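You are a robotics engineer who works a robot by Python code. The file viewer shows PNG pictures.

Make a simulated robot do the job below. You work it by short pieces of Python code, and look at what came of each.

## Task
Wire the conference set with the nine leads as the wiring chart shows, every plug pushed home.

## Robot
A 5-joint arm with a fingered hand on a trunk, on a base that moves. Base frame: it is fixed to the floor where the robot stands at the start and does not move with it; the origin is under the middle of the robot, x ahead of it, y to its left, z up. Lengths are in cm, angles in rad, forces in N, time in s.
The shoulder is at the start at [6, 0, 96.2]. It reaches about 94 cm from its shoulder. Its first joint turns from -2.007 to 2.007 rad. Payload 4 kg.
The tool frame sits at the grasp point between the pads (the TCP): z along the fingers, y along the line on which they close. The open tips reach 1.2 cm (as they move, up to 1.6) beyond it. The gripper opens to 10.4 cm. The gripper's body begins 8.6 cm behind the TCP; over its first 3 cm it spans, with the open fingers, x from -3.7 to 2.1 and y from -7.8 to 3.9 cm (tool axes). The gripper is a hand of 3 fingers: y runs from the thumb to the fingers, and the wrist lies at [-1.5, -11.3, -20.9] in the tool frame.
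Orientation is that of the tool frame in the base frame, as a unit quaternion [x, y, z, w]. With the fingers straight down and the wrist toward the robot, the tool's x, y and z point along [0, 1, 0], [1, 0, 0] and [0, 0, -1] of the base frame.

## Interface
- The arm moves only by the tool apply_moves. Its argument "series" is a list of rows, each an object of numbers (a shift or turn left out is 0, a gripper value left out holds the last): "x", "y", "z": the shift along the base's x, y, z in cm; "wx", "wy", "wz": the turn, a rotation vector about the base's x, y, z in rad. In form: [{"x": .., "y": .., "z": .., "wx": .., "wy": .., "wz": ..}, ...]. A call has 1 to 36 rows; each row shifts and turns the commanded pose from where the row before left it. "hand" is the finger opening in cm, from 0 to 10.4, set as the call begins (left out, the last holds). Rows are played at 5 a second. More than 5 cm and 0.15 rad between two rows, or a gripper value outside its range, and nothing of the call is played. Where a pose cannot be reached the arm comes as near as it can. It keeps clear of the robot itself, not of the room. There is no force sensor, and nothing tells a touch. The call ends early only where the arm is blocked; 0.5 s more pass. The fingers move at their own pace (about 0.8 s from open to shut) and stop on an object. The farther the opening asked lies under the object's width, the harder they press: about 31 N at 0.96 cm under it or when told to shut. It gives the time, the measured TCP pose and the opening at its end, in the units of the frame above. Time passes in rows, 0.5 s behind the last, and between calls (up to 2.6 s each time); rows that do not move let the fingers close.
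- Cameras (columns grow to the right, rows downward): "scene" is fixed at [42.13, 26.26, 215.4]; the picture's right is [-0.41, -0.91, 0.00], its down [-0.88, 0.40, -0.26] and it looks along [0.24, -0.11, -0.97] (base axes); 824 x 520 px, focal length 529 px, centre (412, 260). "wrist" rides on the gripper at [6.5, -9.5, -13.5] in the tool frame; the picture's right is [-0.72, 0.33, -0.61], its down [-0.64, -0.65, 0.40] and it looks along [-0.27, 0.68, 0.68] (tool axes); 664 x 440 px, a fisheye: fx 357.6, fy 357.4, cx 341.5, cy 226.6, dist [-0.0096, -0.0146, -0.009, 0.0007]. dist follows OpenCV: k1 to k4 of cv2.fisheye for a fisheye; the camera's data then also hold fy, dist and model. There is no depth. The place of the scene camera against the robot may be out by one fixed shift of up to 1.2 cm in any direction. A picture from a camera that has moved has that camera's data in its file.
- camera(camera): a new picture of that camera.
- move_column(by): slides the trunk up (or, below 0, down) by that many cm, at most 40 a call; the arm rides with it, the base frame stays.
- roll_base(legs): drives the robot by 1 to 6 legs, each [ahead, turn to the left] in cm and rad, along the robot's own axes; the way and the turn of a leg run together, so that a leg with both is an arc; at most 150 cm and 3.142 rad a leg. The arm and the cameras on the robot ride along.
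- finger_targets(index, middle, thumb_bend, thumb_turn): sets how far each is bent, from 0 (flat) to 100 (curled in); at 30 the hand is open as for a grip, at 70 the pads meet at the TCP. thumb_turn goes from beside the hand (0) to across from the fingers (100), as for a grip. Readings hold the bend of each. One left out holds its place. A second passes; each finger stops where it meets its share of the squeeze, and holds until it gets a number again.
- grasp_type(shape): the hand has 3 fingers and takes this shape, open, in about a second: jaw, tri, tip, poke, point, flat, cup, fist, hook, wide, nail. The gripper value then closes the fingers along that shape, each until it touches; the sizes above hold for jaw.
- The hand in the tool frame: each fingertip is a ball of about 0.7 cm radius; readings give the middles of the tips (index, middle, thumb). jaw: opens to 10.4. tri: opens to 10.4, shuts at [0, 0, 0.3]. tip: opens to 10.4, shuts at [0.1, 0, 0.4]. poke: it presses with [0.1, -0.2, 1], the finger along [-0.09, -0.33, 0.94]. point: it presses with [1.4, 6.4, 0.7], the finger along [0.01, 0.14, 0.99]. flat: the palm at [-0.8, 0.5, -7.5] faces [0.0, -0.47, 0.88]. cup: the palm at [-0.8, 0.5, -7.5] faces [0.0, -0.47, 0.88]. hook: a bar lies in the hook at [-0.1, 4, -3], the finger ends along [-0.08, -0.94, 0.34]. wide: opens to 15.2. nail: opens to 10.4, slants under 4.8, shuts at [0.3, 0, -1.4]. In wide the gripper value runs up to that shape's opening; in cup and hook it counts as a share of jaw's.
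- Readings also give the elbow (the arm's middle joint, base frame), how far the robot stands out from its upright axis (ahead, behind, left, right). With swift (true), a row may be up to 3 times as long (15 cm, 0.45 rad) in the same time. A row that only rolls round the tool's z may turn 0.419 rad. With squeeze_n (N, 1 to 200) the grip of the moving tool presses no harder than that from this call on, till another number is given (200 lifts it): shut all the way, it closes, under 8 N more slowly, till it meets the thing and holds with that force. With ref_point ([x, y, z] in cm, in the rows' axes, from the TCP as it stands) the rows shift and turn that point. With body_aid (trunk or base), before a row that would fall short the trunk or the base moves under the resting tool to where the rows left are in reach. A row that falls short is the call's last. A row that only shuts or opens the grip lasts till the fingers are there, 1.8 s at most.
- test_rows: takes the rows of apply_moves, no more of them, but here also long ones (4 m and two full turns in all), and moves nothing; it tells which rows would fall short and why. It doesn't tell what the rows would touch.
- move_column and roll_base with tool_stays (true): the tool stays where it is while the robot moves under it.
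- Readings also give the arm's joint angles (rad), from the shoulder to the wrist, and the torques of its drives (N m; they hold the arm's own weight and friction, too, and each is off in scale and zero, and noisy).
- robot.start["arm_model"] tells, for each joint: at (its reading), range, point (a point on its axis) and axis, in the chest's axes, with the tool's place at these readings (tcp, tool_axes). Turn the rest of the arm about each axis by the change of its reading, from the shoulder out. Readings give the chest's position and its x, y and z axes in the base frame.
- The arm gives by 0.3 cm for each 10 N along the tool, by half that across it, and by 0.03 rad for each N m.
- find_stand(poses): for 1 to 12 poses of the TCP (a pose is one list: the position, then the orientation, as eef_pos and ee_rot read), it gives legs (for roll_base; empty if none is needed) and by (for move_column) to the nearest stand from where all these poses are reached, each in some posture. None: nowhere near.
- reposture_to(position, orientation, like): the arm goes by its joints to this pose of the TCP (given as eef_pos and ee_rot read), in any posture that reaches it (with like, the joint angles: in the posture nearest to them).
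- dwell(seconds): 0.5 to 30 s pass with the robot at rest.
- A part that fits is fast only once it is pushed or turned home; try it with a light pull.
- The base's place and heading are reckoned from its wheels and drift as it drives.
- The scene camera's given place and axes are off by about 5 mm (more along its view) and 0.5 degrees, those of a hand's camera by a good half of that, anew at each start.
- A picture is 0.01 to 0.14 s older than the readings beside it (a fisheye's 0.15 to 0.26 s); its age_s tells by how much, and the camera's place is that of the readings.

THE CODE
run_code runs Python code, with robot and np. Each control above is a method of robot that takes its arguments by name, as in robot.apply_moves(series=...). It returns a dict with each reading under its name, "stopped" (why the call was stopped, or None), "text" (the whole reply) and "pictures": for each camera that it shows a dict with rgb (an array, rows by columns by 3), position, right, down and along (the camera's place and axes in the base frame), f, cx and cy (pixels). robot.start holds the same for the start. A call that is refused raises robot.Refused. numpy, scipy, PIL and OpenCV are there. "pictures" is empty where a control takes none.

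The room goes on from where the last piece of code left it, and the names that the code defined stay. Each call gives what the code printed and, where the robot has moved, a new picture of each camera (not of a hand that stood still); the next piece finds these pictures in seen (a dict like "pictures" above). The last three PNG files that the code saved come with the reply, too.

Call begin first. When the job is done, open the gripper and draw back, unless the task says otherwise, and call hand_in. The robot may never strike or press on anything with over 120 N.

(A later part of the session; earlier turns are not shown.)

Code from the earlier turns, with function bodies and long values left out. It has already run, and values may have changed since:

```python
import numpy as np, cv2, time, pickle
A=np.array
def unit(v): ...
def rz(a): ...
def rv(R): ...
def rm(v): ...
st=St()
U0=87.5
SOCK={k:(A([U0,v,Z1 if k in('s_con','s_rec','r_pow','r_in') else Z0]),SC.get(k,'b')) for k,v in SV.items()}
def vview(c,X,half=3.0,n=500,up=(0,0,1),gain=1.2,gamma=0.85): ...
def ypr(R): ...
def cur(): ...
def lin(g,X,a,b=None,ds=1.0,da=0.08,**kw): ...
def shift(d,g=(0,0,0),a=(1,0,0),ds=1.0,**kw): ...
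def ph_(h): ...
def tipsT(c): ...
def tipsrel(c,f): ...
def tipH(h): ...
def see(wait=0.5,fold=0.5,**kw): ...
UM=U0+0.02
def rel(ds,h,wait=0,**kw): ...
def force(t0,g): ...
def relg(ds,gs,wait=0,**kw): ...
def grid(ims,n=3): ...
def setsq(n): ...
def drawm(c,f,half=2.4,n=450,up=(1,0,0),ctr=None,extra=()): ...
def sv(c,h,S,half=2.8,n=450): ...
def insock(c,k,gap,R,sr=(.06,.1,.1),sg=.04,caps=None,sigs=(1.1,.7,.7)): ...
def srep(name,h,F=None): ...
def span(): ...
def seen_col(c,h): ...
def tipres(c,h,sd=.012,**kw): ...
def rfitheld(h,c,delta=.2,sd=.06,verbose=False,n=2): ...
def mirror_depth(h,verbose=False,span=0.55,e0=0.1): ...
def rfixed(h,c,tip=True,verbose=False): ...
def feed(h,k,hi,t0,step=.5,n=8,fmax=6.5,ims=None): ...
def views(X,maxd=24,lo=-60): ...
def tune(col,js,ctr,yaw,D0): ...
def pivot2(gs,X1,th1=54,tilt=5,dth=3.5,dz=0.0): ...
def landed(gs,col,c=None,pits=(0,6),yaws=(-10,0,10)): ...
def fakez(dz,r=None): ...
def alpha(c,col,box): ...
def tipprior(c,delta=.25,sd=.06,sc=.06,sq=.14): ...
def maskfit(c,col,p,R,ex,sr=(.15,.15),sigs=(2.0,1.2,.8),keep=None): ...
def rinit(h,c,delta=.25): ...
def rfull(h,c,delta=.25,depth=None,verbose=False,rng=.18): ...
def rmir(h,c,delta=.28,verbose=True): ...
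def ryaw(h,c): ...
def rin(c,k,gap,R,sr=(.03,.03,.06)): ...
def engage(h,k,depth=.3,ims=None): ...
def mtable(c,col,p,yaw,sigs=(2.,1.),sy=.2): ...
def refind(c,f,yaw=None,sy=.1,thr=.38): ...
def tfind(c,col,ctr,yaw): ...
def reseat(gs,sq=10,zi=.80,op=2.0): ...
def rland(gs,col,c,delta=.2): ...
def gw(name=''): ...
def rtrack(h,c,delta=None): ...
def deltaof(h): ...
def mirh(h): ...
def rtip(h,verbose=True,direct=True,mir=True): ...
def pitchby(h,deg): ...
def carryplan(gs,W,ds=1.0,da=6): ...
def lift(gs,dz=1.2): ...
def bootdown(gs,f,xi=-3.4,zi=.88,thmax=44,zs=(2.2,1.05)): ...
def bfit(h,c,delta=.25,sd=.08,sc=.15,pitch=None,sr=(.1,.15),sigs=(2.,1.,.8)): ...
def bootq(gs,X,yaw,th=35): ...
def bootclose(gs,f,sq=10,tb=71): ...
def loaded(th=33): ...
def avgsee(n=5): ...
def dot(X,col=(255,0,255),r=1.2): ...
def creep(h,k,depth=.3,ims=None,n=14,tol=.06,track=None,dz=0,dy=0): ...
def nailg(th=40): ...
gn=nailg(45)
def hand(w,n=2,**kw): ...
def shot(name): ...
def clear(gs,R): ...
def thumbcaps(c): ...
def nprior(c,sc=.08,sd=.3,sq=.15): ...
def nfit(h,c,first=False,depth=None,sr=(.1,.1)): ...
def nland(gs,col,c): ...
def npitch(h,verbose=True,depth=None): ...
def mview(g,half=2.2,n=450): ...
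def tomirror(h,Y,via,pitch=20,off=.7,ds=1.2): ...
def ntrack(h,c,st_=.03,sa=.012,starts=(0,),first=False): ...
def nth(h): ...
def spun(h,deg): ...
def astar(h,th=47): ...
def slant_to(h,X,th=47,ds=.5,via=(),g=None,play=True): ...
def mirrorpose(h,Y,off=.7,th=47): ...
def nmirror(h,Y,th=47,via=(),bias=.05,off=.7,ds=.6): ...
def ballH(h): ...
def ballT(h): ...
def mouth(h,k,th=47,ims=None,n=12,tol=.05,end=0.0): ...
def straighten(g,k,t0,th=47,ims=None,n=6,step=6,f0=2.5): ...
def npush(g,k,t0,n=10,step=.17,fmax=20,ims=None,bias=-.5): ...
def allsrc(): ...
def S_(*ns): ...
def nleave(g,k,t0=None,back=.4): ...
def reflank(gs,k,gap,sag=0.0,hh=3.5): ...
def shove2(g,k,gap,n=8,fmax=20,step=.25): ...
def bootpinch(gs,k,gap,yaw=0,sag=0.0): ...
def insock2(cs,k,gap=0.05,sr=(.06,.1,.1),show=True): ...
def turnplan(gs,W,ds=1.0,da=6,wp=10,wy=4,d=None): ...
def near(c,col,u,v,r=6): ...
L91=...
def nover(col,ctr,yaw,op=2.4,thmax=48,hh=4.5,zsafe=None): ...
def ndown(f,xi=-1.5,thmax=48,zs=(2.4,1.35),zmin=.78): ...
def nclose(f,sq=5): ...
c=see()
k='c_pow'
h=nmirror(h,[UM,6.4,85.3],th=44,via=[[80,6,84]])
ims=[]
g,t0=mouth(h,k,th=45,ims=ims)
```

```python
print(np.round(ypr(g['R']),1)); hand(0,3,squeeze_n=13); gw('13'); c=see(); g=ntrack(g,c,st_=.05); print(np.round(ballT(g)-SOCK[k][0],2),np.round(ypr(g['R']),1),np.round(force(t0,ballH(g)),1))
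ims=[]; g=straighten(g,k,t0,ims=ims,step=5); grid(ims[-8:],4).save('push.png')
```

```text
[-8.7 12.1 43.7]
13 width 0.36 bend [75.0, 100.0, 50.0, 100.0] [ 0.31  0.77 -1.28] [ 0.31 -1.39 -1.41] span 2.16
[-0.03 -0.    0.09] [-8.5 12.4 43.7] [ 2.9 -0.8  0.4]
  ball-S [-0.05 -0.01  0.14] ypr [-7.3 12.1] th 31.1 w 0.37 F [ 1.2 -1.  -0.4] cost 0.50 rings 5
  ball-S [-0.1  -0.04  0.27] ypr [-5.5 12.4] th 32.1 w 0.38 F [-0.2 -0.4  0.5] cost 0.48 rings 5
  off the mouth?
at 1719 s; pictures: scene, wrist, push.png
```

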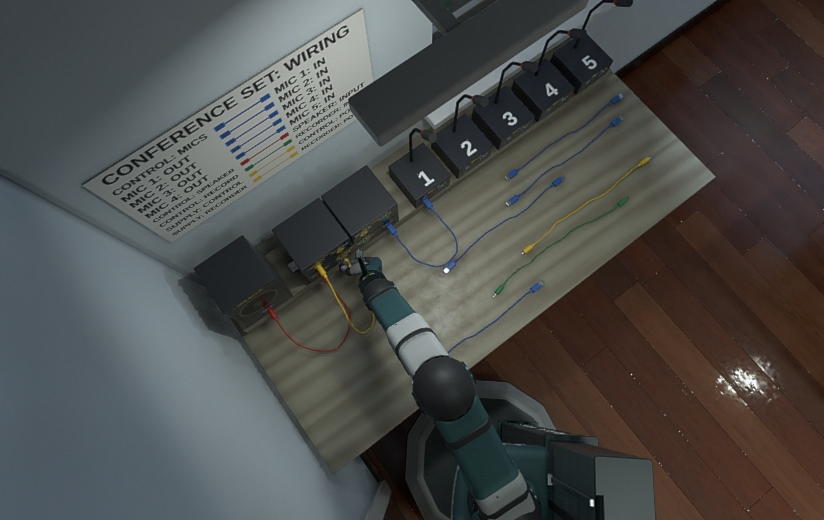

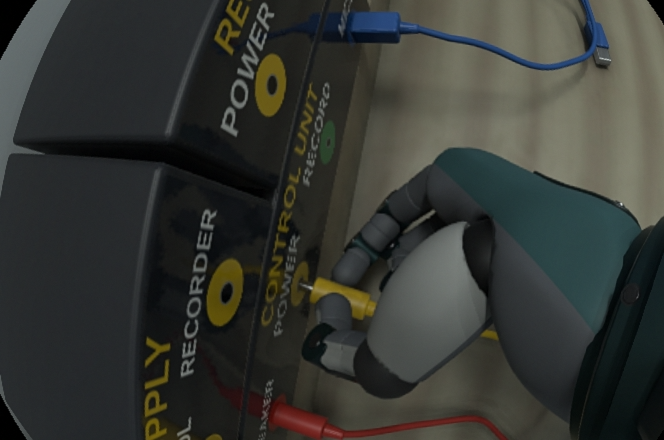

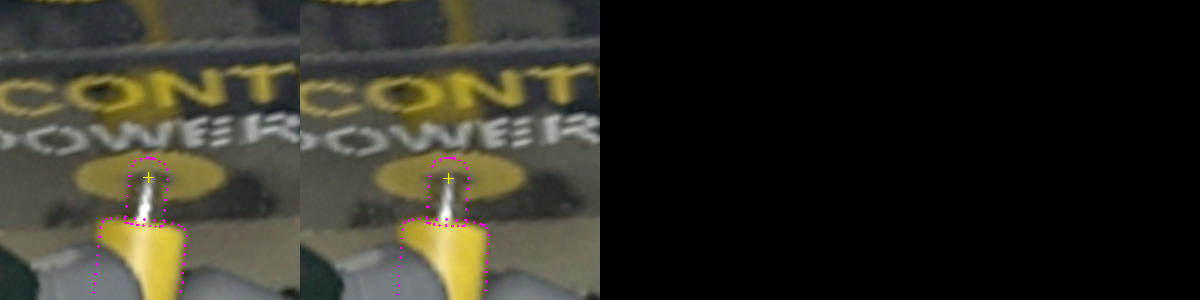

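```python
c=avgsee(3); S=SOCK[k][0]
for pit in (0,6,12):
    R0=rz(np.radians(-4))@rm([0,-np.radians(pit),0]); hi=insock(c,k,.75,R0,sr=(.06,.3,.2)); srep(str(pit),hi); print('    theta %.1f'%nth(hi),'delta %.2f'%deltaof(hi),hi['sd'])
print(np.round(force(t0,ballH(g)),1)); grid([sv(c,hi,S,half=2.6,n=500),sv(c,g,S,half=2.6,n=500)],2).save('fit.png')
```

```text
0 gap 0.73 ypr [-6.3  9.2  0.2] cost 0.49 I,T [[-1.29, -1.14, -0.24], [-1.27, 0.47, 1.27]] 
    theta 33.9 delta 0.60 [0.011 0.006 0.027 0.    0.014 0.004]
6 gap 0.74 ypr [-4.7  8.   0.1] cost 0.46 I,T [[-1.31, -1.08, -0.29], [-1.27, 0.53, 1.22]] 
    theta 35.8 delta 0.53 [0.01  0.005 0.027 0.    0.012 0.004]
12 gap 0.71 ypr [-4.9 10.2  0.2] cost 0.44 I,T [[-1.34, -1.09, -0.21], [-1.24, 0.53, 1.3]] 
    theta 34.1 delta 0.59 [0.011 0.005 0.025 0.    0.017 0.004]
[-0.2 -0.2  0.6]
at 1719 s; pictures: scene, wrist, fit.png
```

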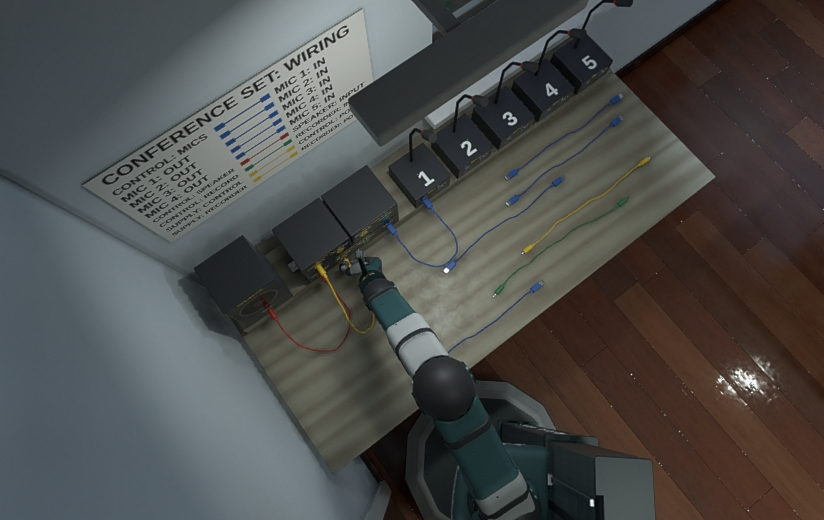

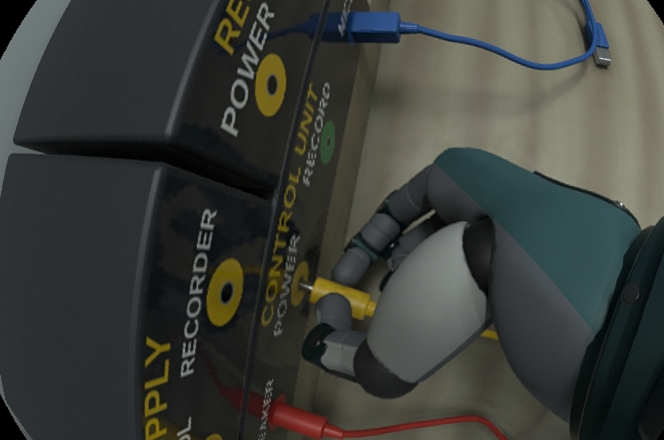

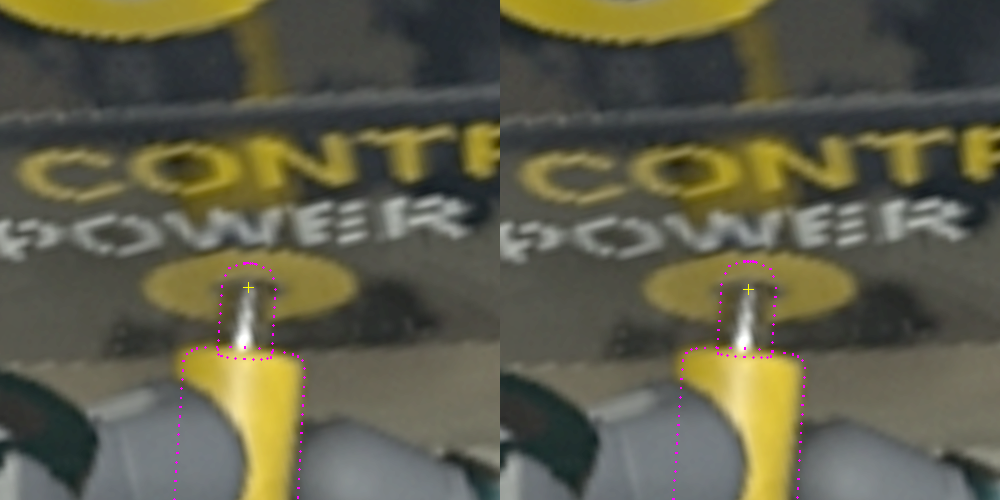

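```python
g=hi
for j in range(2):
    rel([[.1,-.075,.1]],g); c=see(); g=insock(c,k,g['gap'],g['R'],sr=(.06,.1,.1)); srep('swing',g,force(t0,ballH(g))); print('   w',st.r['grip_width'],'delta %.2f'%deltaof(g))
hand(0,3,squeeze_n=24); gw('24'); c=see(); g=insock(c,k,g['gap'],g['R'],sr=(.06,.1,.1)); srep('tight',g,force(t0,ballH(g))); sv(c,g,S,half=2.6,n=500).save('fit.png')
```

```text
swing gap 0.67 ypr [-0.7  7.6 -0.5] cost 0.44 I,T [[-1.09, -1.21, -0.13], [-1.33, 0.4, 1.3]] [3.1 1.  1.8]
   w 0.4 delta 0.70
swing gap 0.66 ypr [ 2.2  4.3 -0.8] cost 0.32 I,T [[-1.11, -1.19, -0.14], [-1.34, 0.45, 1.23]] [3.6 0.6 2.1]
   w 0.39 delta 0.65
24 width 0.23 bend [75.0, 100.0, 50.0, 100.0] [ 0.41  0.67 -1.33] [ 0.59 -1.54 -1.28] span 2.22
tight gap 0.40 ypr [-6.  12.8  0.5] cost 0.53 I,T [[-1.23, -1.03, 0.35], [-0.88, 0.55, 1.87]] [-0.3 -2.4 -1.4]
at 1724 s; pictures: scene, wrist, fit.png
```

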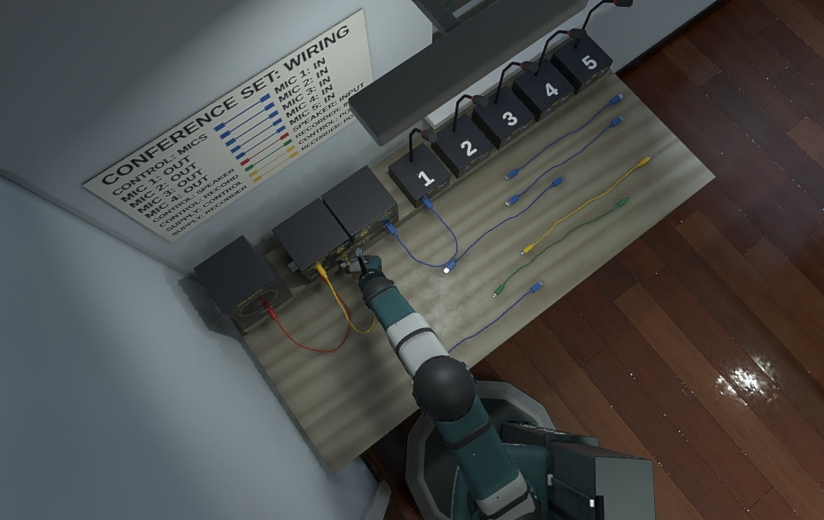

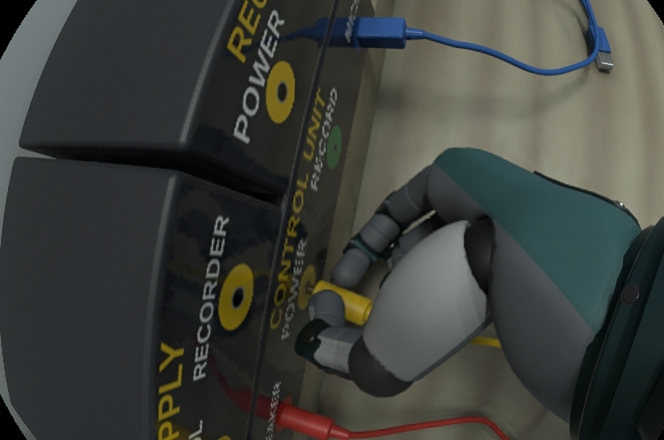

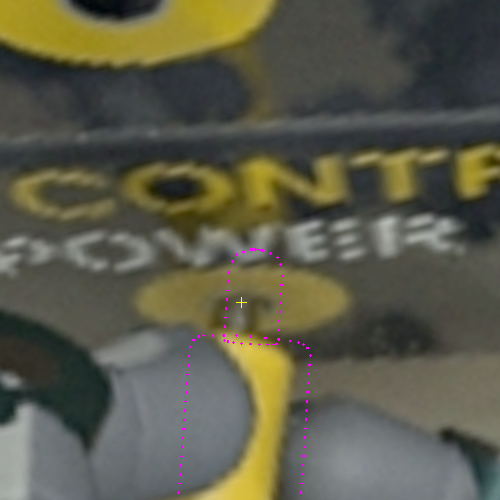

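```python
c=avgsee(3); gw('now'); print(np.round(force(t0,ballH(g)),1),len(c['rings']))
out=[]
for yw in (-18,-10,-3):
  for pit in (4,14):
    R0=rz(np.radians(yw))@rm([0,-np.radians(pit),0]); hi=insock(c,k,.55,R0,sr=(.06,.3,.3),sigs=(1.6,1.1,.7,.7)); srep('%d %d'%(yw,pit),hi); out.append(hi)
hi=min(out,key=lambda x:x['med']); print('theta %.1f delta %.2f'%(nth(hi),deltaof(hi)))
grid([sv(c,hi,S,half=4,n=600),vview(c,S-A([1.5,0,0]),4,600,(1,0,0),1.5,.75)[0]],2).save('fit.png')
```

```text
now width 0.27 bend [75.0, 100.0, 50.0, 100.0] [ 0.41  0.67 -1.33] [ 0.59 -1.54 -1.28] span 2.22
[-0.2 -2.5 -1.5] 5
-18 4 gap 0.59 ypr [-12.1  -2.4  -0.1] cost 0.51 I,T [[-0.93, -1.26, -0.24], [-1.17, 0.29, 1.32]] 
-18 14 gap 0.56 ypr [-10.   -0.5  -0.9] cost 0.43 I,T [[-1.0, -1.25, -0.17], [-1.13, 0.29, 1.43]] 
-10 4 gap 0.60 ypr [-9.1 -2.4 -0. ] cost 0.39 I,T [[-0.98, -1.22, -0.23], [-1.14, 0.34, 1.34]] 
-10 14 gap 0.60 ypr [-9.2 -2.1 -0.1] cost 0.39 I,T [[-0.98, -1.22, -0.23], [-1.13, 0.34, 1.34]] 
-3 4 gap 0.59 ypr [-7.7  0.   0.2] cost 0.45 I,T [[-1.04, -1.14, -0.09], [-1.09, 0.43, 1.47]] 
-3 14 gap 0.40 ypr [-9.3 13.1  1.5] cost 0.45 I,T [[-1.18, -1.15, 0.31], [-0.91, 0.46, 1.82]] 
theta 40.5 delta 0.70
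at 1725 s; pictures: scene, wrist, fit.png
```

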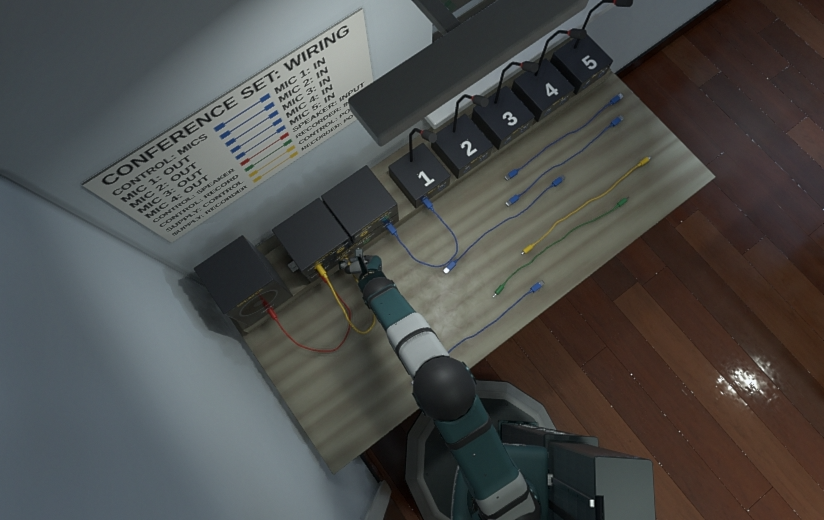

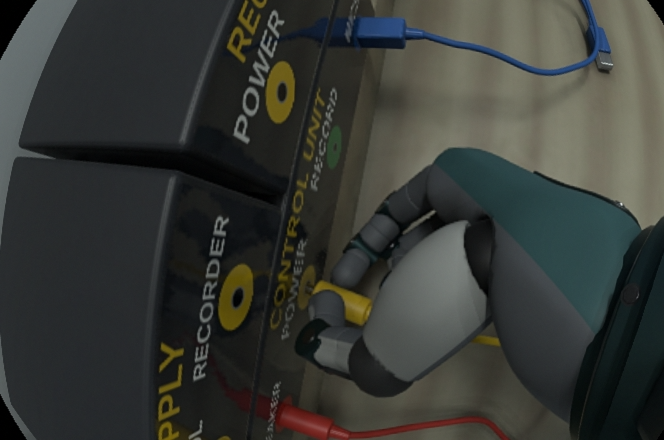

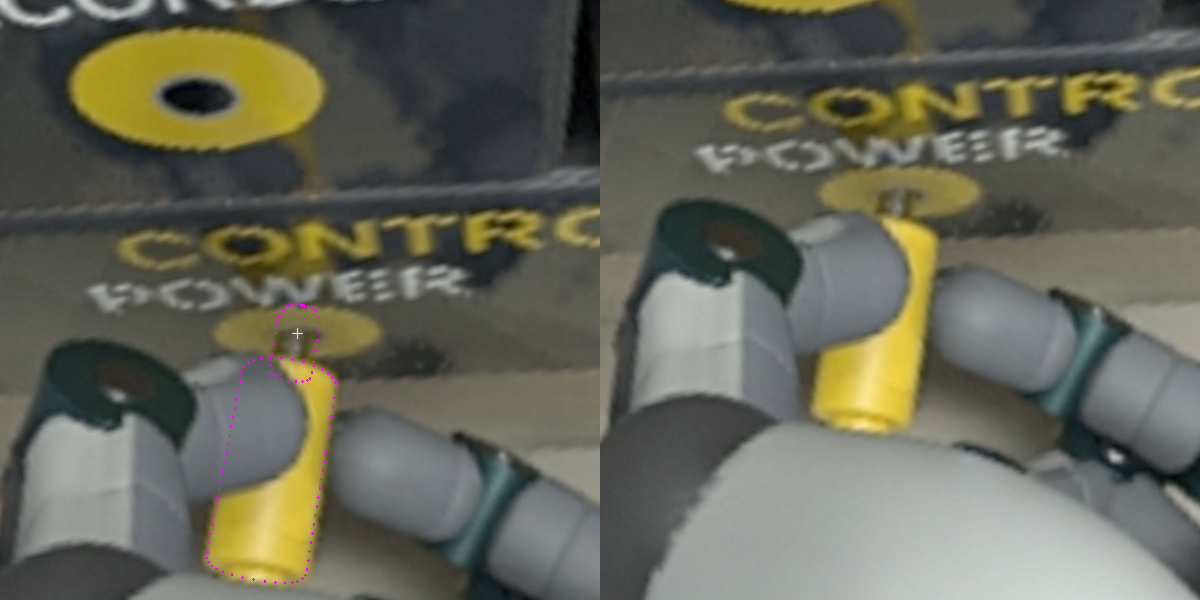

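```python
L91+='''
def isfit(c,k,g,sr=(.06,.08,.06),dg=(0,.2)):
    return min([insock(c,k,max(g['gap']-x,0),g['R'],sr=sr) for x in dg],key=lambda x:x['med'])
def nalign(g,k,t0,n=3,step=3.5,fwd=.04,ims=None):
    """turn the hand about the socket's mouth till the plug lies on the axis"""
    S=SOCK[k][0]
    for j in range(n):
        c=g['c']; a=g['R'][:,0]; an=np.degrees(np.arccos(a[0]))
        if an<3: break
        b=unit(a+(A([1.,0,0])-a)*min(1,step/an)); m=c['R'].T@(S-c['P']); F=force(t0,m); d=A([fwd,*np.clip(-F[1:]*.02,-.06,.06)])
        P,R=cur(); lin(m,P+R@m+d,g['Rh'][:,0],R@c['R'].T@b,ds=.3,da=.03); c=see(); g=isfit(c,k,g); srep('align',g,force(t0,m)); print('    w',st.r['grip_width'],'delta %.2f'%deltaof(g),'rings',len(c['rings']))
        if ims is not None: ims.append(sv(c,g,S,half=3,n=300))
    return g
'''
open('lib91.py','w').write(L91); exec(L91)
hand(0,3,squeeze_n=18); gw('18'); ims=[]; g=nalign(hi,k,t0,n=2,ims=ims); grid(ims,2).save('push.png')
```

```text
18 width 0.27 bend [74.0, 100.0, 50.0, 100.0] [ 0.38  0.84 -1.22] [ 0.42 -1.36 -1.47] span 2.21
align gap 0.59 ypr [-8.1  2.6 -0. ] cost 0.41 I,T [[-0.89, -1.26, -0.31], [-1.24, 0.17, 1.42]] [-0.6 -1.3 -0.3]
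    w 0.35 delta 0.78 rings 5
align gap 0.65 ypr [-4.6  5.2 -0.3] cost 0.38 I,T [[-0.81, -1.36, -0.05], [-1.09, 0.32, 1.44]] [1.8 1.5 1.8]
    w 0.4 delta 0.86 rings 5
at 1730 s; pictures: scene, wrist, push.png
```

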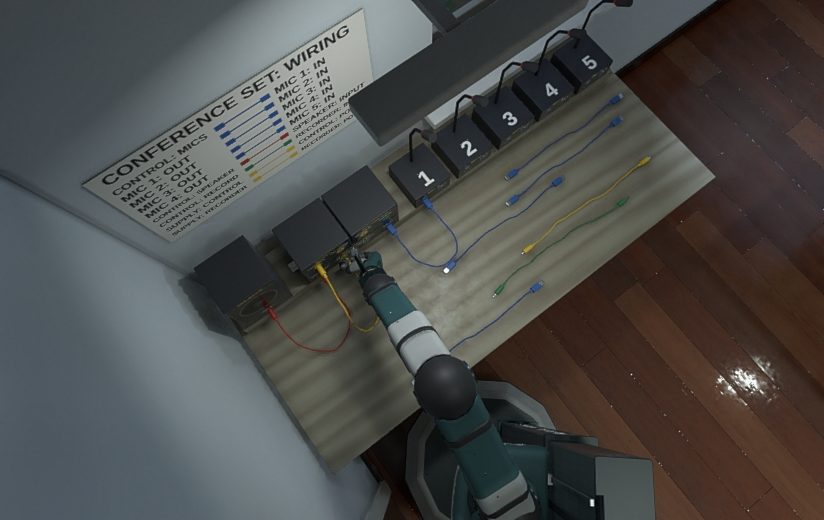

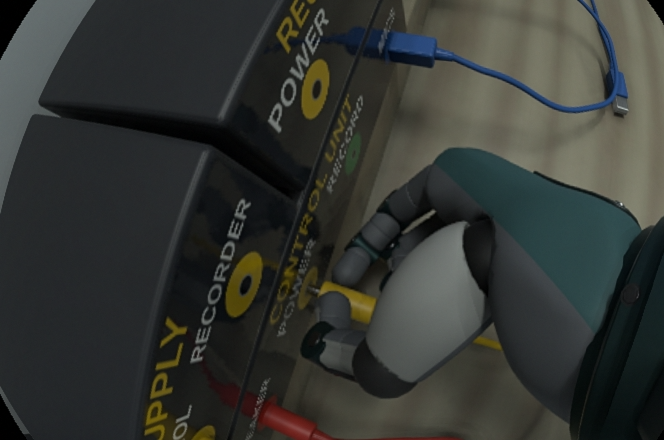

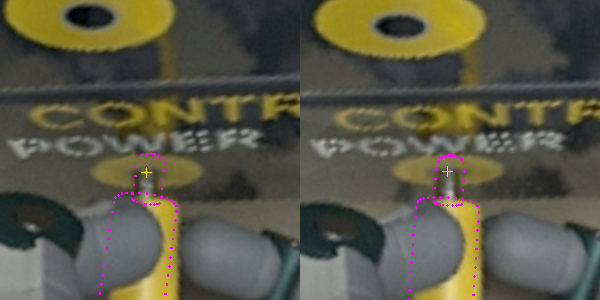

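```python
L91+='''
def npush2(g,k,t0,n=10,step=.17,fmax=17,ims=None,gain=.025):
    S,col=SOCK[k]; hi=g; F=force(t0,tipH(g))
    for j in range(n):
        rel([[step if F[0]<12 else .12,*np.clip(-F[1:]*gain,-.07,.07)]],g); c=see(); F=force(t0,tipH(g))
        hi=isfit(c,k,dict(gap=hi['gap'],R=hi['R']@rm(rv(hi['R'].T)*.4)),sr=(.03,.04,.06),dg=(0,.3)); T=A(tipsrel(c,hi)); tu=U0-tipsT(c)[[0,2],0]
        print('  gap %.2f'%hi['gap'],'ypr',np.round(ypr(hi['R'])[:2],1),'pinch',np.round(T.mean(0),2),'off panel',np.round(tu,2),'w',st.r['grip_width'],'F',np.round(F,1),'cost %.2f'%hi['med'],'rings',len(c['rings']))
        if ims is not None: ims.append(sv(c,hi,S,half=2.2,n=300))
        if F[0]>fmax or (hi['gap']<.08 and F[0]>14) or st.r['grip_width']<.2 or tu.min()<.8: break
    return hi,F
'''
open('lib91.py','w').write(L91); exec(L91)
ims=[]; hi,F=npush2(g,k,t0,n=7,ims=ims); grid(ims[-8:],4).save('push.png')
```

```text
gap 0.70 ypr [0.7 1.4] pinch [-0.9  -0.48  0.46] off panel [1.45 1.75] w 0.39 F [4.2 1.4 1.8] cost 0.41 rings 5
  gap 0.69 ypr [2.1 0.3] pinch [-0.86 -0.45  0.47] off panel [1.33 1.71] w 0.39 F [4.8 1.6 1.3] cost 0.46 rings 5
  gap 0.66 ypr [2.8 1.8] pinch [-0.84 -0.44  0.52] off panel [1.23 1.74] w 0.39 F [7.5 1.1 1. ] cost 0.45 rings 5
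  gap 0.66 ypr [3.1 2.3] pinch [-0.82 -0.44  0.5 ] off panel [1.2  1.72] w 0.4 F [9.1 0.1 0.1] cost 0.46 rings 5
  gap 0.58 ypr [2.5 0.3] pinch [-0.44 -0.42  0.57] off panel [0.88 1.13] w 0.37 F [ 4.6 -1.7  0. ] cost 0.30 rings 4
  gap 0.57 ypr [ 2.6 -1.2] pinch [-0.43 -0.42  0.54] off panel [0.85 1.09] w 0.38 F [ 8.4 -1.3 -0.2] cost 0.31 rings 3
  gap 0.51 ypr [ 1.4 -2.6] pinch [-0.38 -0.44  0.56] off panel [0.73 0.97] w 0.4 F [10.  -1.9 -0.6] cost 0.28 rings 3
at 1737 s; pictures: scene, wrist, push.png
```

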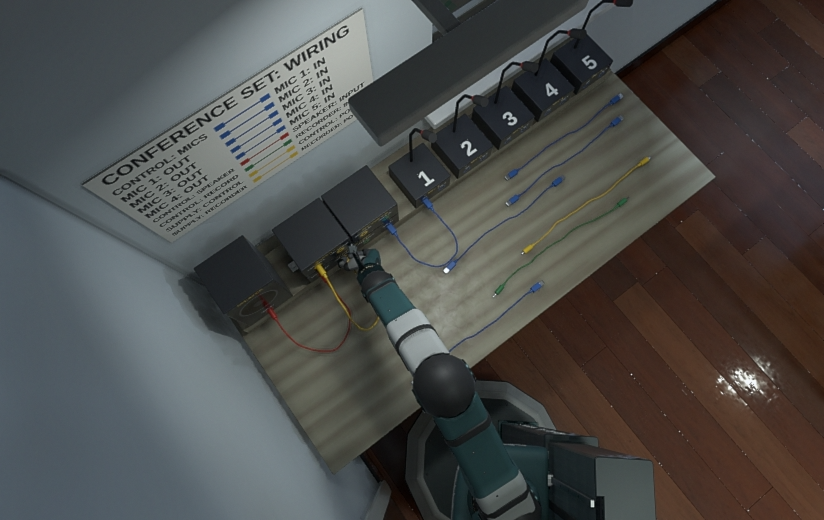

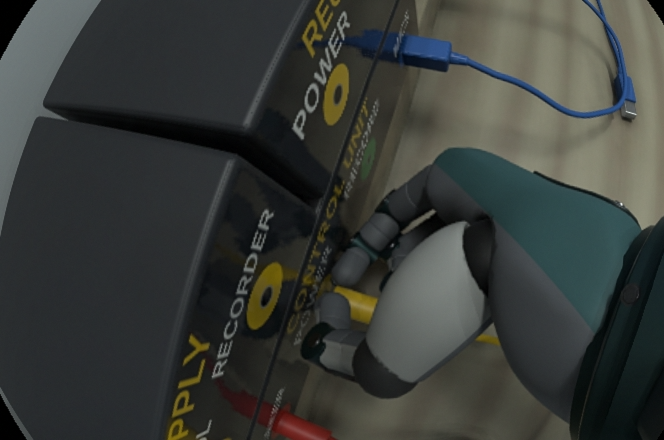

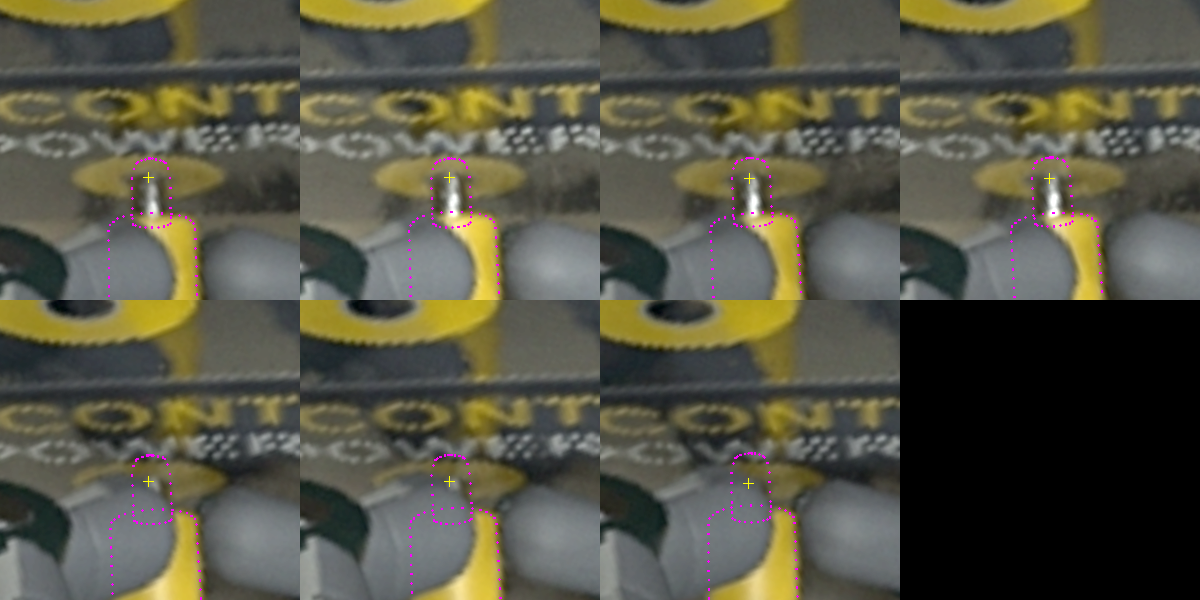

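```python
ims=[]
for j in range(6):
    rel([[-.13,*np.clip(-F[1:]*.02,-.04,.04)]],hi); c=see(); F=force(t0,tipH(hi)); hi=isfit(c,k,hi,sr=(.03,.04,.06),dg=(0,-.1)); T=A(tipsrel(c,hi)); tu=U0-tipsT(c)[[0,2],0]
    print('  gap %.2f'%hi['gap'],'ypr',np.round(ypr(hi['R'])[:2],1),'pinch',np.round(T.mean(0),2),'off panel',np.round(tu,2),'w',st.r['grip_width'],'F',np.round(F,1),'cost %.2f'%hi['med'],'rings',len(c['rings']))
    ims.append(sv(c,hi,S,half=3.2,n=400))
    if F[0]<-1.2 or hi['gap']>.66: break
grid(ims,3).save('push.png')
```

```text
gap 0.52 ypr [ 1.5 -3.7] pinch [-0.38 -0.44  0.55] off panel [0.73 0.97] w 0.4 F [ 7.8 -0.8 -0.2] cost 0.25 rings 3
  gap 0.53 ypr [ 1.3 -4.8] pinch [-0.36 -0.5   0.49] off panel [0.69 0.98] w 0.38 F [ 5.1 -1.2  1.2] cost 0.26 rings 3
  gap 0.56 ypr [ 1.9 -6.1] pinch [-0.44 -0.5   0.46] off panel [0.78 1.06] w 0.36 F [ 2.9 -0.3  0.4] cost 0.26 rings 3
  gap 0.57 ypr [ 2.  -7.2] pinch [-0.44 -0.5   0.44] off panel [0.79 1.07] w 0.34 F [ 1.1 -1.9 -1.4] cost 0.25 rings 3
  gap 0.61 ypr [ 2.  -8.4] pinch [-0.44 -0.48  0.42] off panel [0.82 1.1 ] w 0.3 F [-3.4  0.8  0.6] cost 0.29 rings 3
at 1742 s; pictures: scene, wrist, push.png
```

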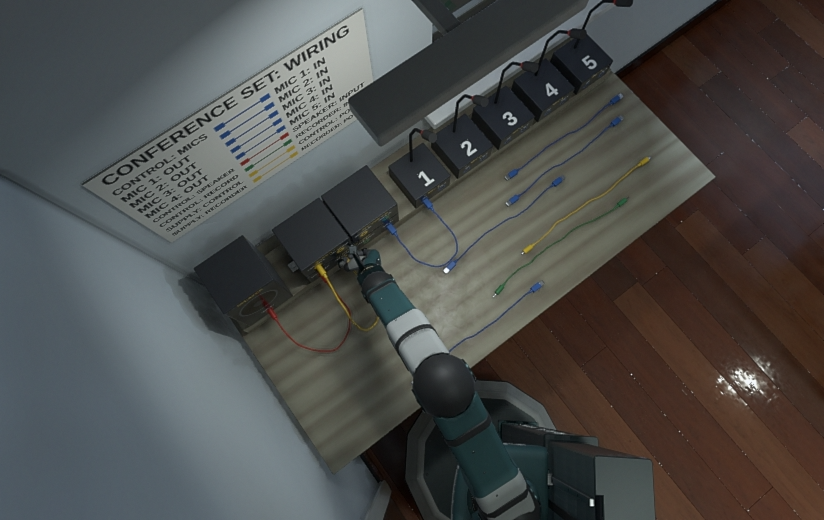

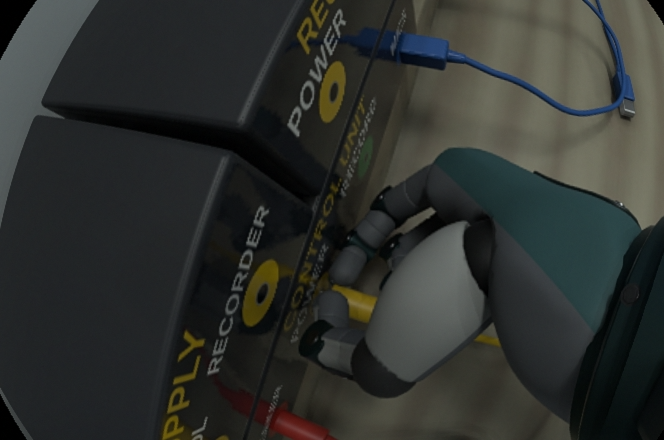

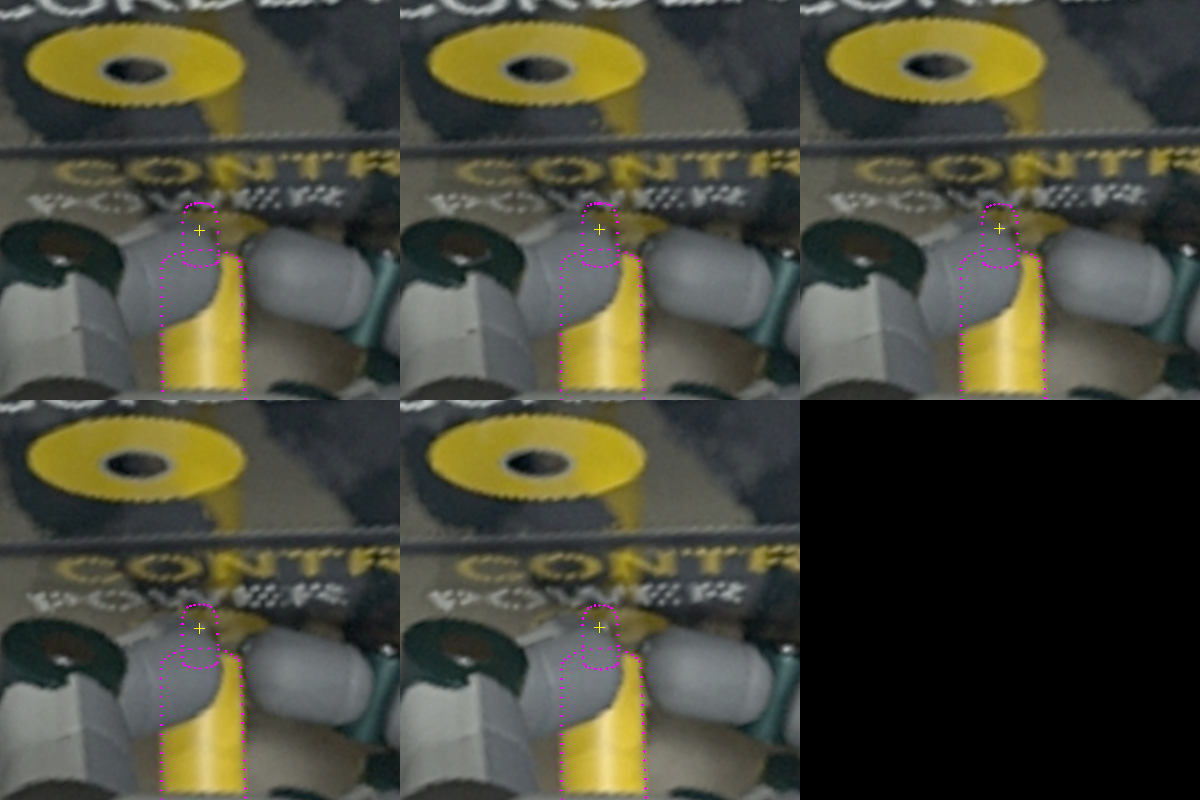

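```python
rel([[.1,0,0]],hi); c=see(); print(np.round(force(t0,tipH(hi)),1))
hand(1.8,4); c=see(); gw('open'); print(np.round(tipsT(c)[[0,2]]-S,2),np.round(force(t0,tipH(hi)),1))
relg([[-.5,0,0],[-.6,0,0],[-.5,0,0]],gn); c=see(); hi=isfit(c,k,dict(gap=.6,R=np.eye(3)),sr=(.03,.1,.1),dg=(0,-.1)); srep('free',hi,force(t0,tipH(hi))); print('delta',deltaof(hi),len(c['rings'])); sv(c,hi,S,half=4,n=500).save('fit.png')
```

```text
[-1.5 -0.7 -0.9]
open width 1.9 bend [72.0, 93.0, 50.0, 100.0] [ 0.32  1.75 -1.29] [ 0.27 -1.71 -1.48] span 3.47
[[-0.83 -1.99 -0.89]
 [-1.24  0.64  1.33]] [-0.4  0.1  0.8]
free gap 0.52 ypr [ 1.3  6.  -0.1] cost 0.28 I,T [[-2.02, -1.8, -0.58], [-2.15, 0.83, 1.67]] [ 0.4 -0.1 -0.2]
delta 0.7300832659886065 5
at 1746 s; pictures: scene, wrist, fit.png
```

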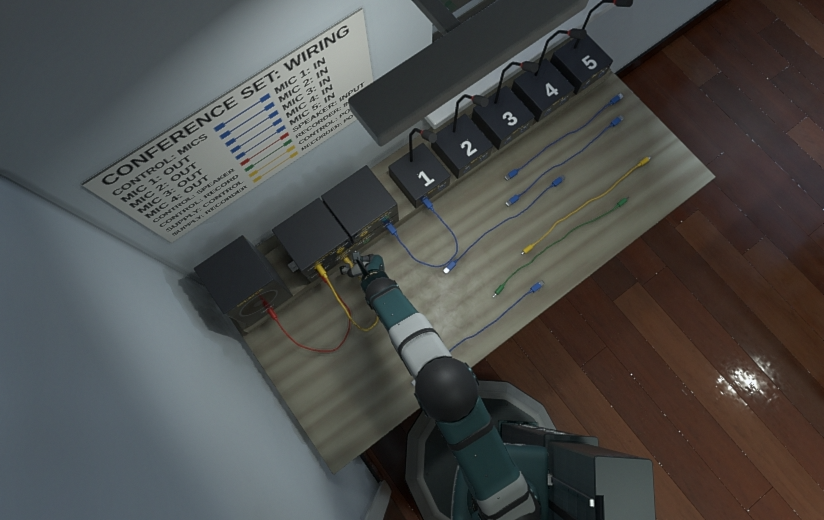

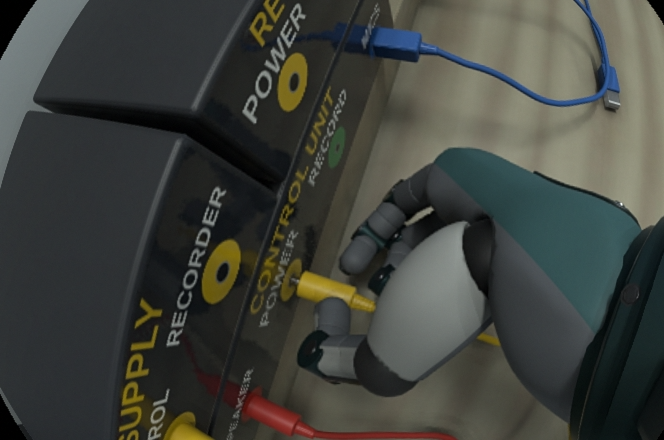

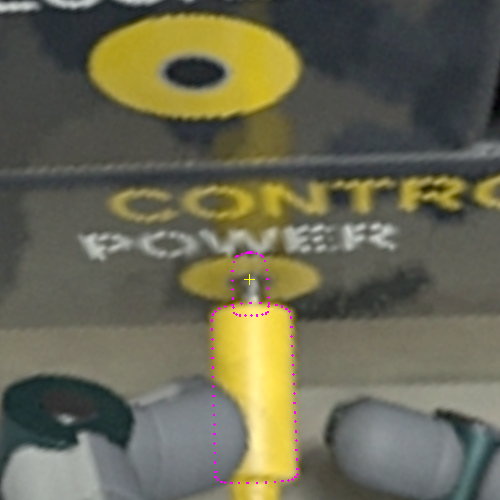

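```python
L91+='''
def nregrip(k,hi,x=-1.9,delta=.1,sag=.1,sq=24):
    """the open nail pinch closes with its pads on a plug that sticks in its socket"""
    S=SOCK[k][0]; c=hi['c']; a=c['R'].T@A([1.,0,0]); n=unit(np.cross(a,[0,1.,0])); n*=np.sign(n[2]); m=A([.33,-.2,-1.35])+n*delta
    X=S+A([x-hi['gap'],np.clip(hi['R'][1,0],-.05,.05)*(x-hi['gap']),-sag])
    for _ in range(2):
        d=X-(c['P']+c['R']@m)
        if np.linalg.norm(d)<.05: break
        relg([d/2,d/2],gn); c=see()
    t0=tq(); hand(0,6,squeeze_n=6); c=see(); gw('closed'); hand(0,4,squeeze_n=sq); c=see(); gw('tight')
    g=isfit(c,k,hi,sr=(.03,.06,.06),dg=(0,)); srep('regrip',g,force(t0,m)); return g,t0
'''
open('lib91.py','w').write(L91); exec(L91)
g,t0=nregrip(k,hi); ims=[]; hi,F=npush2(g,k,t0,n=10,ims=ims,fmax=19); grid(ims[-8:],4).save('push.png')
```

```text
closed width 0.65 bend [75.0, 100.0, 50.0, 100.0] [ 0.22  0.89 -1.28] [ 0.33 -1.3  -1.5 ] span 2.20
tight width 0.48 bend [75.0, 100.0, 50.0, 100.0] [ 0.22  0.89 -1.28] [ 0.33 -1.3  -1.5 ] span 2.20
regrip gap 0.57 ypr [ 0.9  9.6 -0. ] cost 0.36 I,T [[-2.0, -0.88, -0.45], [-1.93, 0.68, 1.1]] [-0.5  1.2 -1.1]
  gap 0.58 ypr [-0.1  9.5] pinch [-1.95 -0.05  0.34] off panel [2.38 2.72] w 0.46 F [ 1.9  0.9 -0.3] cost 0.43 rings 5
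  gap 0.60 ypr [0.3 9.2] pinch [-1.92 -0.05  0.28] off panel [2.37 2.71] w 0.46 F [ 5.5 -0.8 -0.6] cost 0.41 rings 5
  gap 0.58 ypr [0.5 9.4] pinch [-1.85 -0.06  0.34] off panel [2.28 2.64] w 0.49 F [9.1 0.3 0.3] cost 0.41 rings 5
  gap 0.54 ypr [-0.1 10. ] pinch [-1.76 -0.11  0.36] off panel [2.   2.67] w 0.47 F [11.2 -0.3 -0.4] cost 0.37 rings 5
  gap 0.55 ypr [ 0.3 11. ] pinch [-1.76 -0.12  0.44] off panel [2.12 2.59] w 0.53 F [13.4  0.   0.1] cost 0.41 rings 5
  gap 0.55 ypr [ 0.2 10.5] pinch [-1.72 -0.12  0.39] off panel [2.07 2.55] w 0.52 F [14.4 -0.8 -0.6] cost 0.34 rings 5
  gap 0.51 ypr [-0.1 10.4] pinch [-1.64 -0.14  0.44] off panel [1.96 2.44] w 0.52 F [15.4 -0.4 -0.3] cost 0.43 rings 5
  gap 0.50 ypr [ 0.7 12.2] pinch [-1.58 -0.06  0.4 ] off panel [1.81 2.42] w 0.52 F [15.1 -0.5 -1.3] cost 0.43 rings 5
  gap 0.50 ypr [ 0.6 12.3] pinch [-1.56 -0.05  0.42] off panel [1.8 2.4] w 0.52 F [15.6  0.6 -1.2] cost 0.42 rings 5
  gap 0.50 ypr [ 1.3 11. ] pinch [-1.46 -0.05  0.36] off panel [1.72 2.27] w 0.51 F [17.6 -0.5 -0.9] cost 0.34 rings 5
at 1763 s; pictures: scene, wrist, push.png
```

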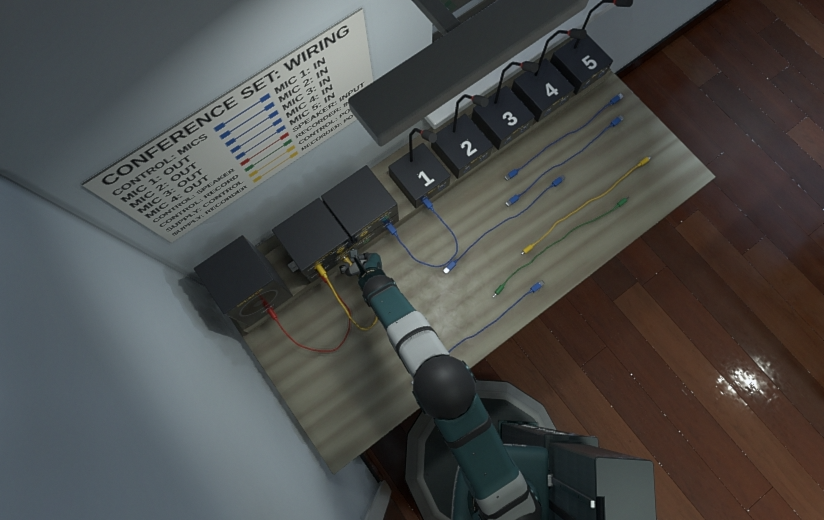

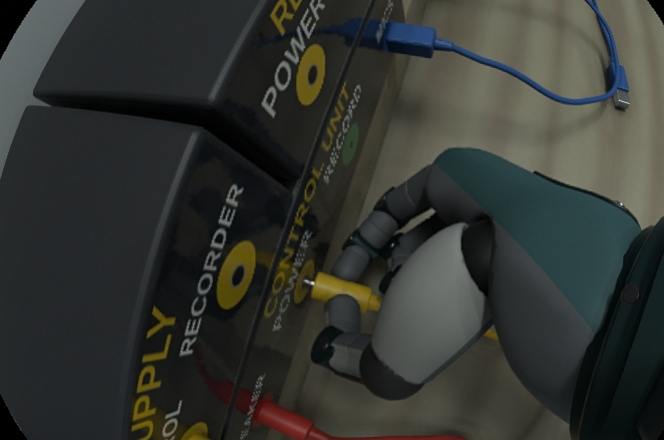

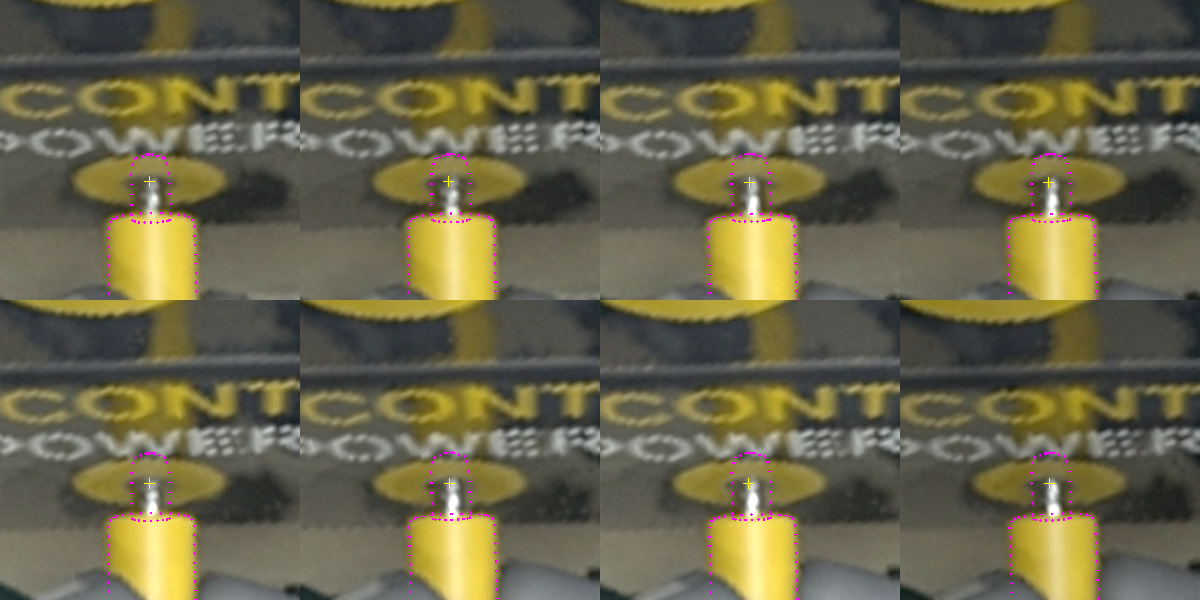

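```python
L91+='''
def nstep(g,k,t0,d,ims=None):
    S=SOCK[k][0]; rel([d],g); c=see(); F=force(t0,tipH(g))
    hi=isfit(c,k,dict(gap=g['gap'],R=g['R']@rm(rv(g['R'].T)*.3)),sr=(.03,.08,.06),dg=(0,.3)); T=A(tipsrel(c,hi)); TS=tipsT(c)[[0,2]]-S; hi['F']=F; hi['off']=-TS[:,0].max()
    print('  gap %.2f'%hi['gap'],'ypr',np.round(ypr(hi['R'])[:2],1),'pinch',np.round(T.mean(0),2),'mid-S',np.round(TS.mean(0),2),'w',st.r['grip_width'],'F',np.round(F,1),'cost %.2f'%hi['med'],'rings',len(c['rings']))
    if ims is not None: ims.append(sv(c,hi,S,half=2.2,n=300))
    return hi
'''
open('lib91.py','w').write(L91); exec(L91)
ims=[]; g=nstep(hi,k,t0,[-.4,0,.05],ims)
for j in range(4):
    g=nstep(g,k,t0,[0,0,.12],ims)
    if ypr(g['R'])[1]<2 or g['F'][2]>5: break
grid(ims[-8:],4).save('push.png')
```

```text
gap 0.49 ypr [ 1.4 13.3] pinch [-1.48 -0.05  0.45] mid-S [-2.02 -0.11 -0.03] w 0.51 F [10.8  0.6  0.3] cost 0.34 rings 5
  gap 0.49 ypr [ 1.3 11.3] pinch [-1.48 -0.06  0.41] mid-S [-2.01 -0.14  0.  ] w 0.5 F [10.1  1.2  1.9] cost 0.37 rings 5
  gap 0.48 ypr [ 1.5 11.3] pinch [-1.51 -0.1   0.5 ] mid-S [-2.04 -0.18  0.08] w 0.44 F [9.7 1.9 3.3] cost 0.36 rings 5
  gap 0.49 ypr [ 1.5 11.3] pinch [-1.51 -0.1   0.47] mid-S [-2.05 -0.18  0.1 ] w 0.44 F [10.   2.3  3.5] cost 0.38 rings 5
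  gap 0.49 ypr [2.3 8.4] pinch [-1.53 -0.09  0.47] mid-S [-2.06 -0.2   0.17] w 0.42 F [10.2  2.7  4.2] cost 0.35 rings 5
at 1768 s; pictures: scene, wrist, push.png
```

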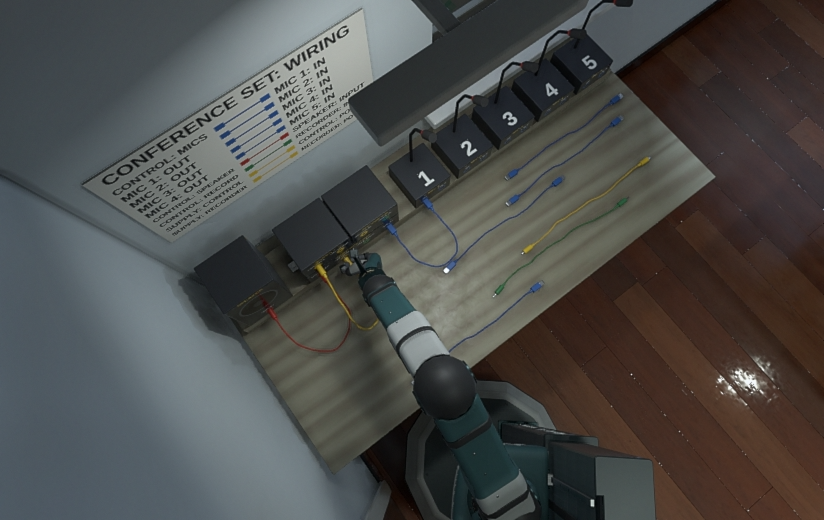

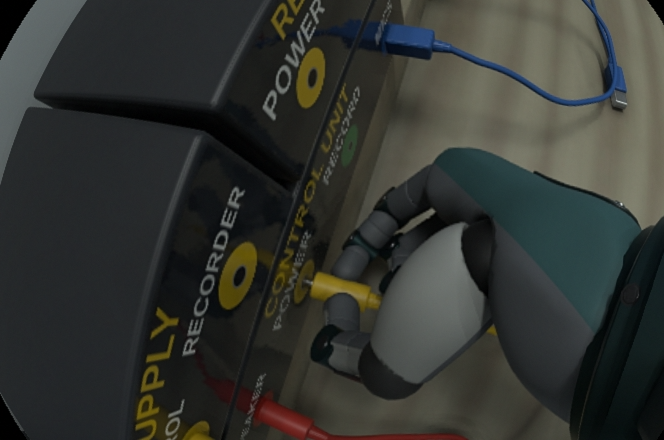

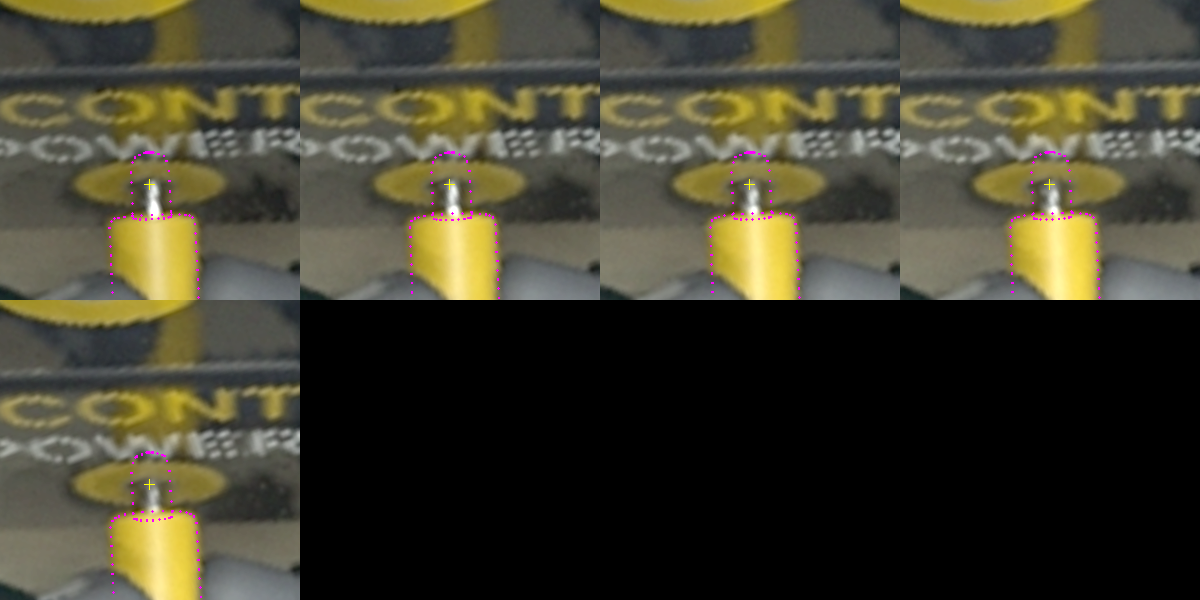

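```python
L91+='''
def nopen(g,k,t0,op=2.0):
    for j in range(4):
        F=force(t0,tipH(g))
        if abs(F[0])<2 and np.abs(F[1:]).max()<1.5: break
        rel([np.clip(-F*A([.045,.05,.05]),-.35,.35)],g); c=see()
    print('  unloaded',np.round(force(t0,tipH(g)),1)); hand(op,4); c=see()
    n=c['R']@A([.68,0,-.73]); n[0]=0; n=unit(n); relg([[-.6,0,0],A([-.6,0,0])+n*.5,A([-.4,0,0])+n*1.0,A([-.3,0,0])+n*1.2],gn); setsq(200); c=see()
    hi=isfit(c,k,dict(gap=g['gap'],R=np.eye(3)),sr=(.03,.15,.1),dg=(0,-.1)); srep('free',hi); return hi
'''
open('lib91.py','w').write(L91); exec(L91)
hf=nopen(g,k,t0); c1=hf['c']; sv(c1,hf,S,half=4,n=500).save('fit.png'); print(c1['position'],len(c1['rings']))
```

```text
unloaded [ 1.3 -0.5  0.5]
free gap 0.56 ypr [ 2.7  0.7 -0. ] cost 0.25 I,T [[-3.38, -3.34, 1.23], [-3.57, -0.54, 3.39]] 
[ 79.9     7.127 103.632] 6
at 1774 s; pictures: scene, wrist, fit.png
```

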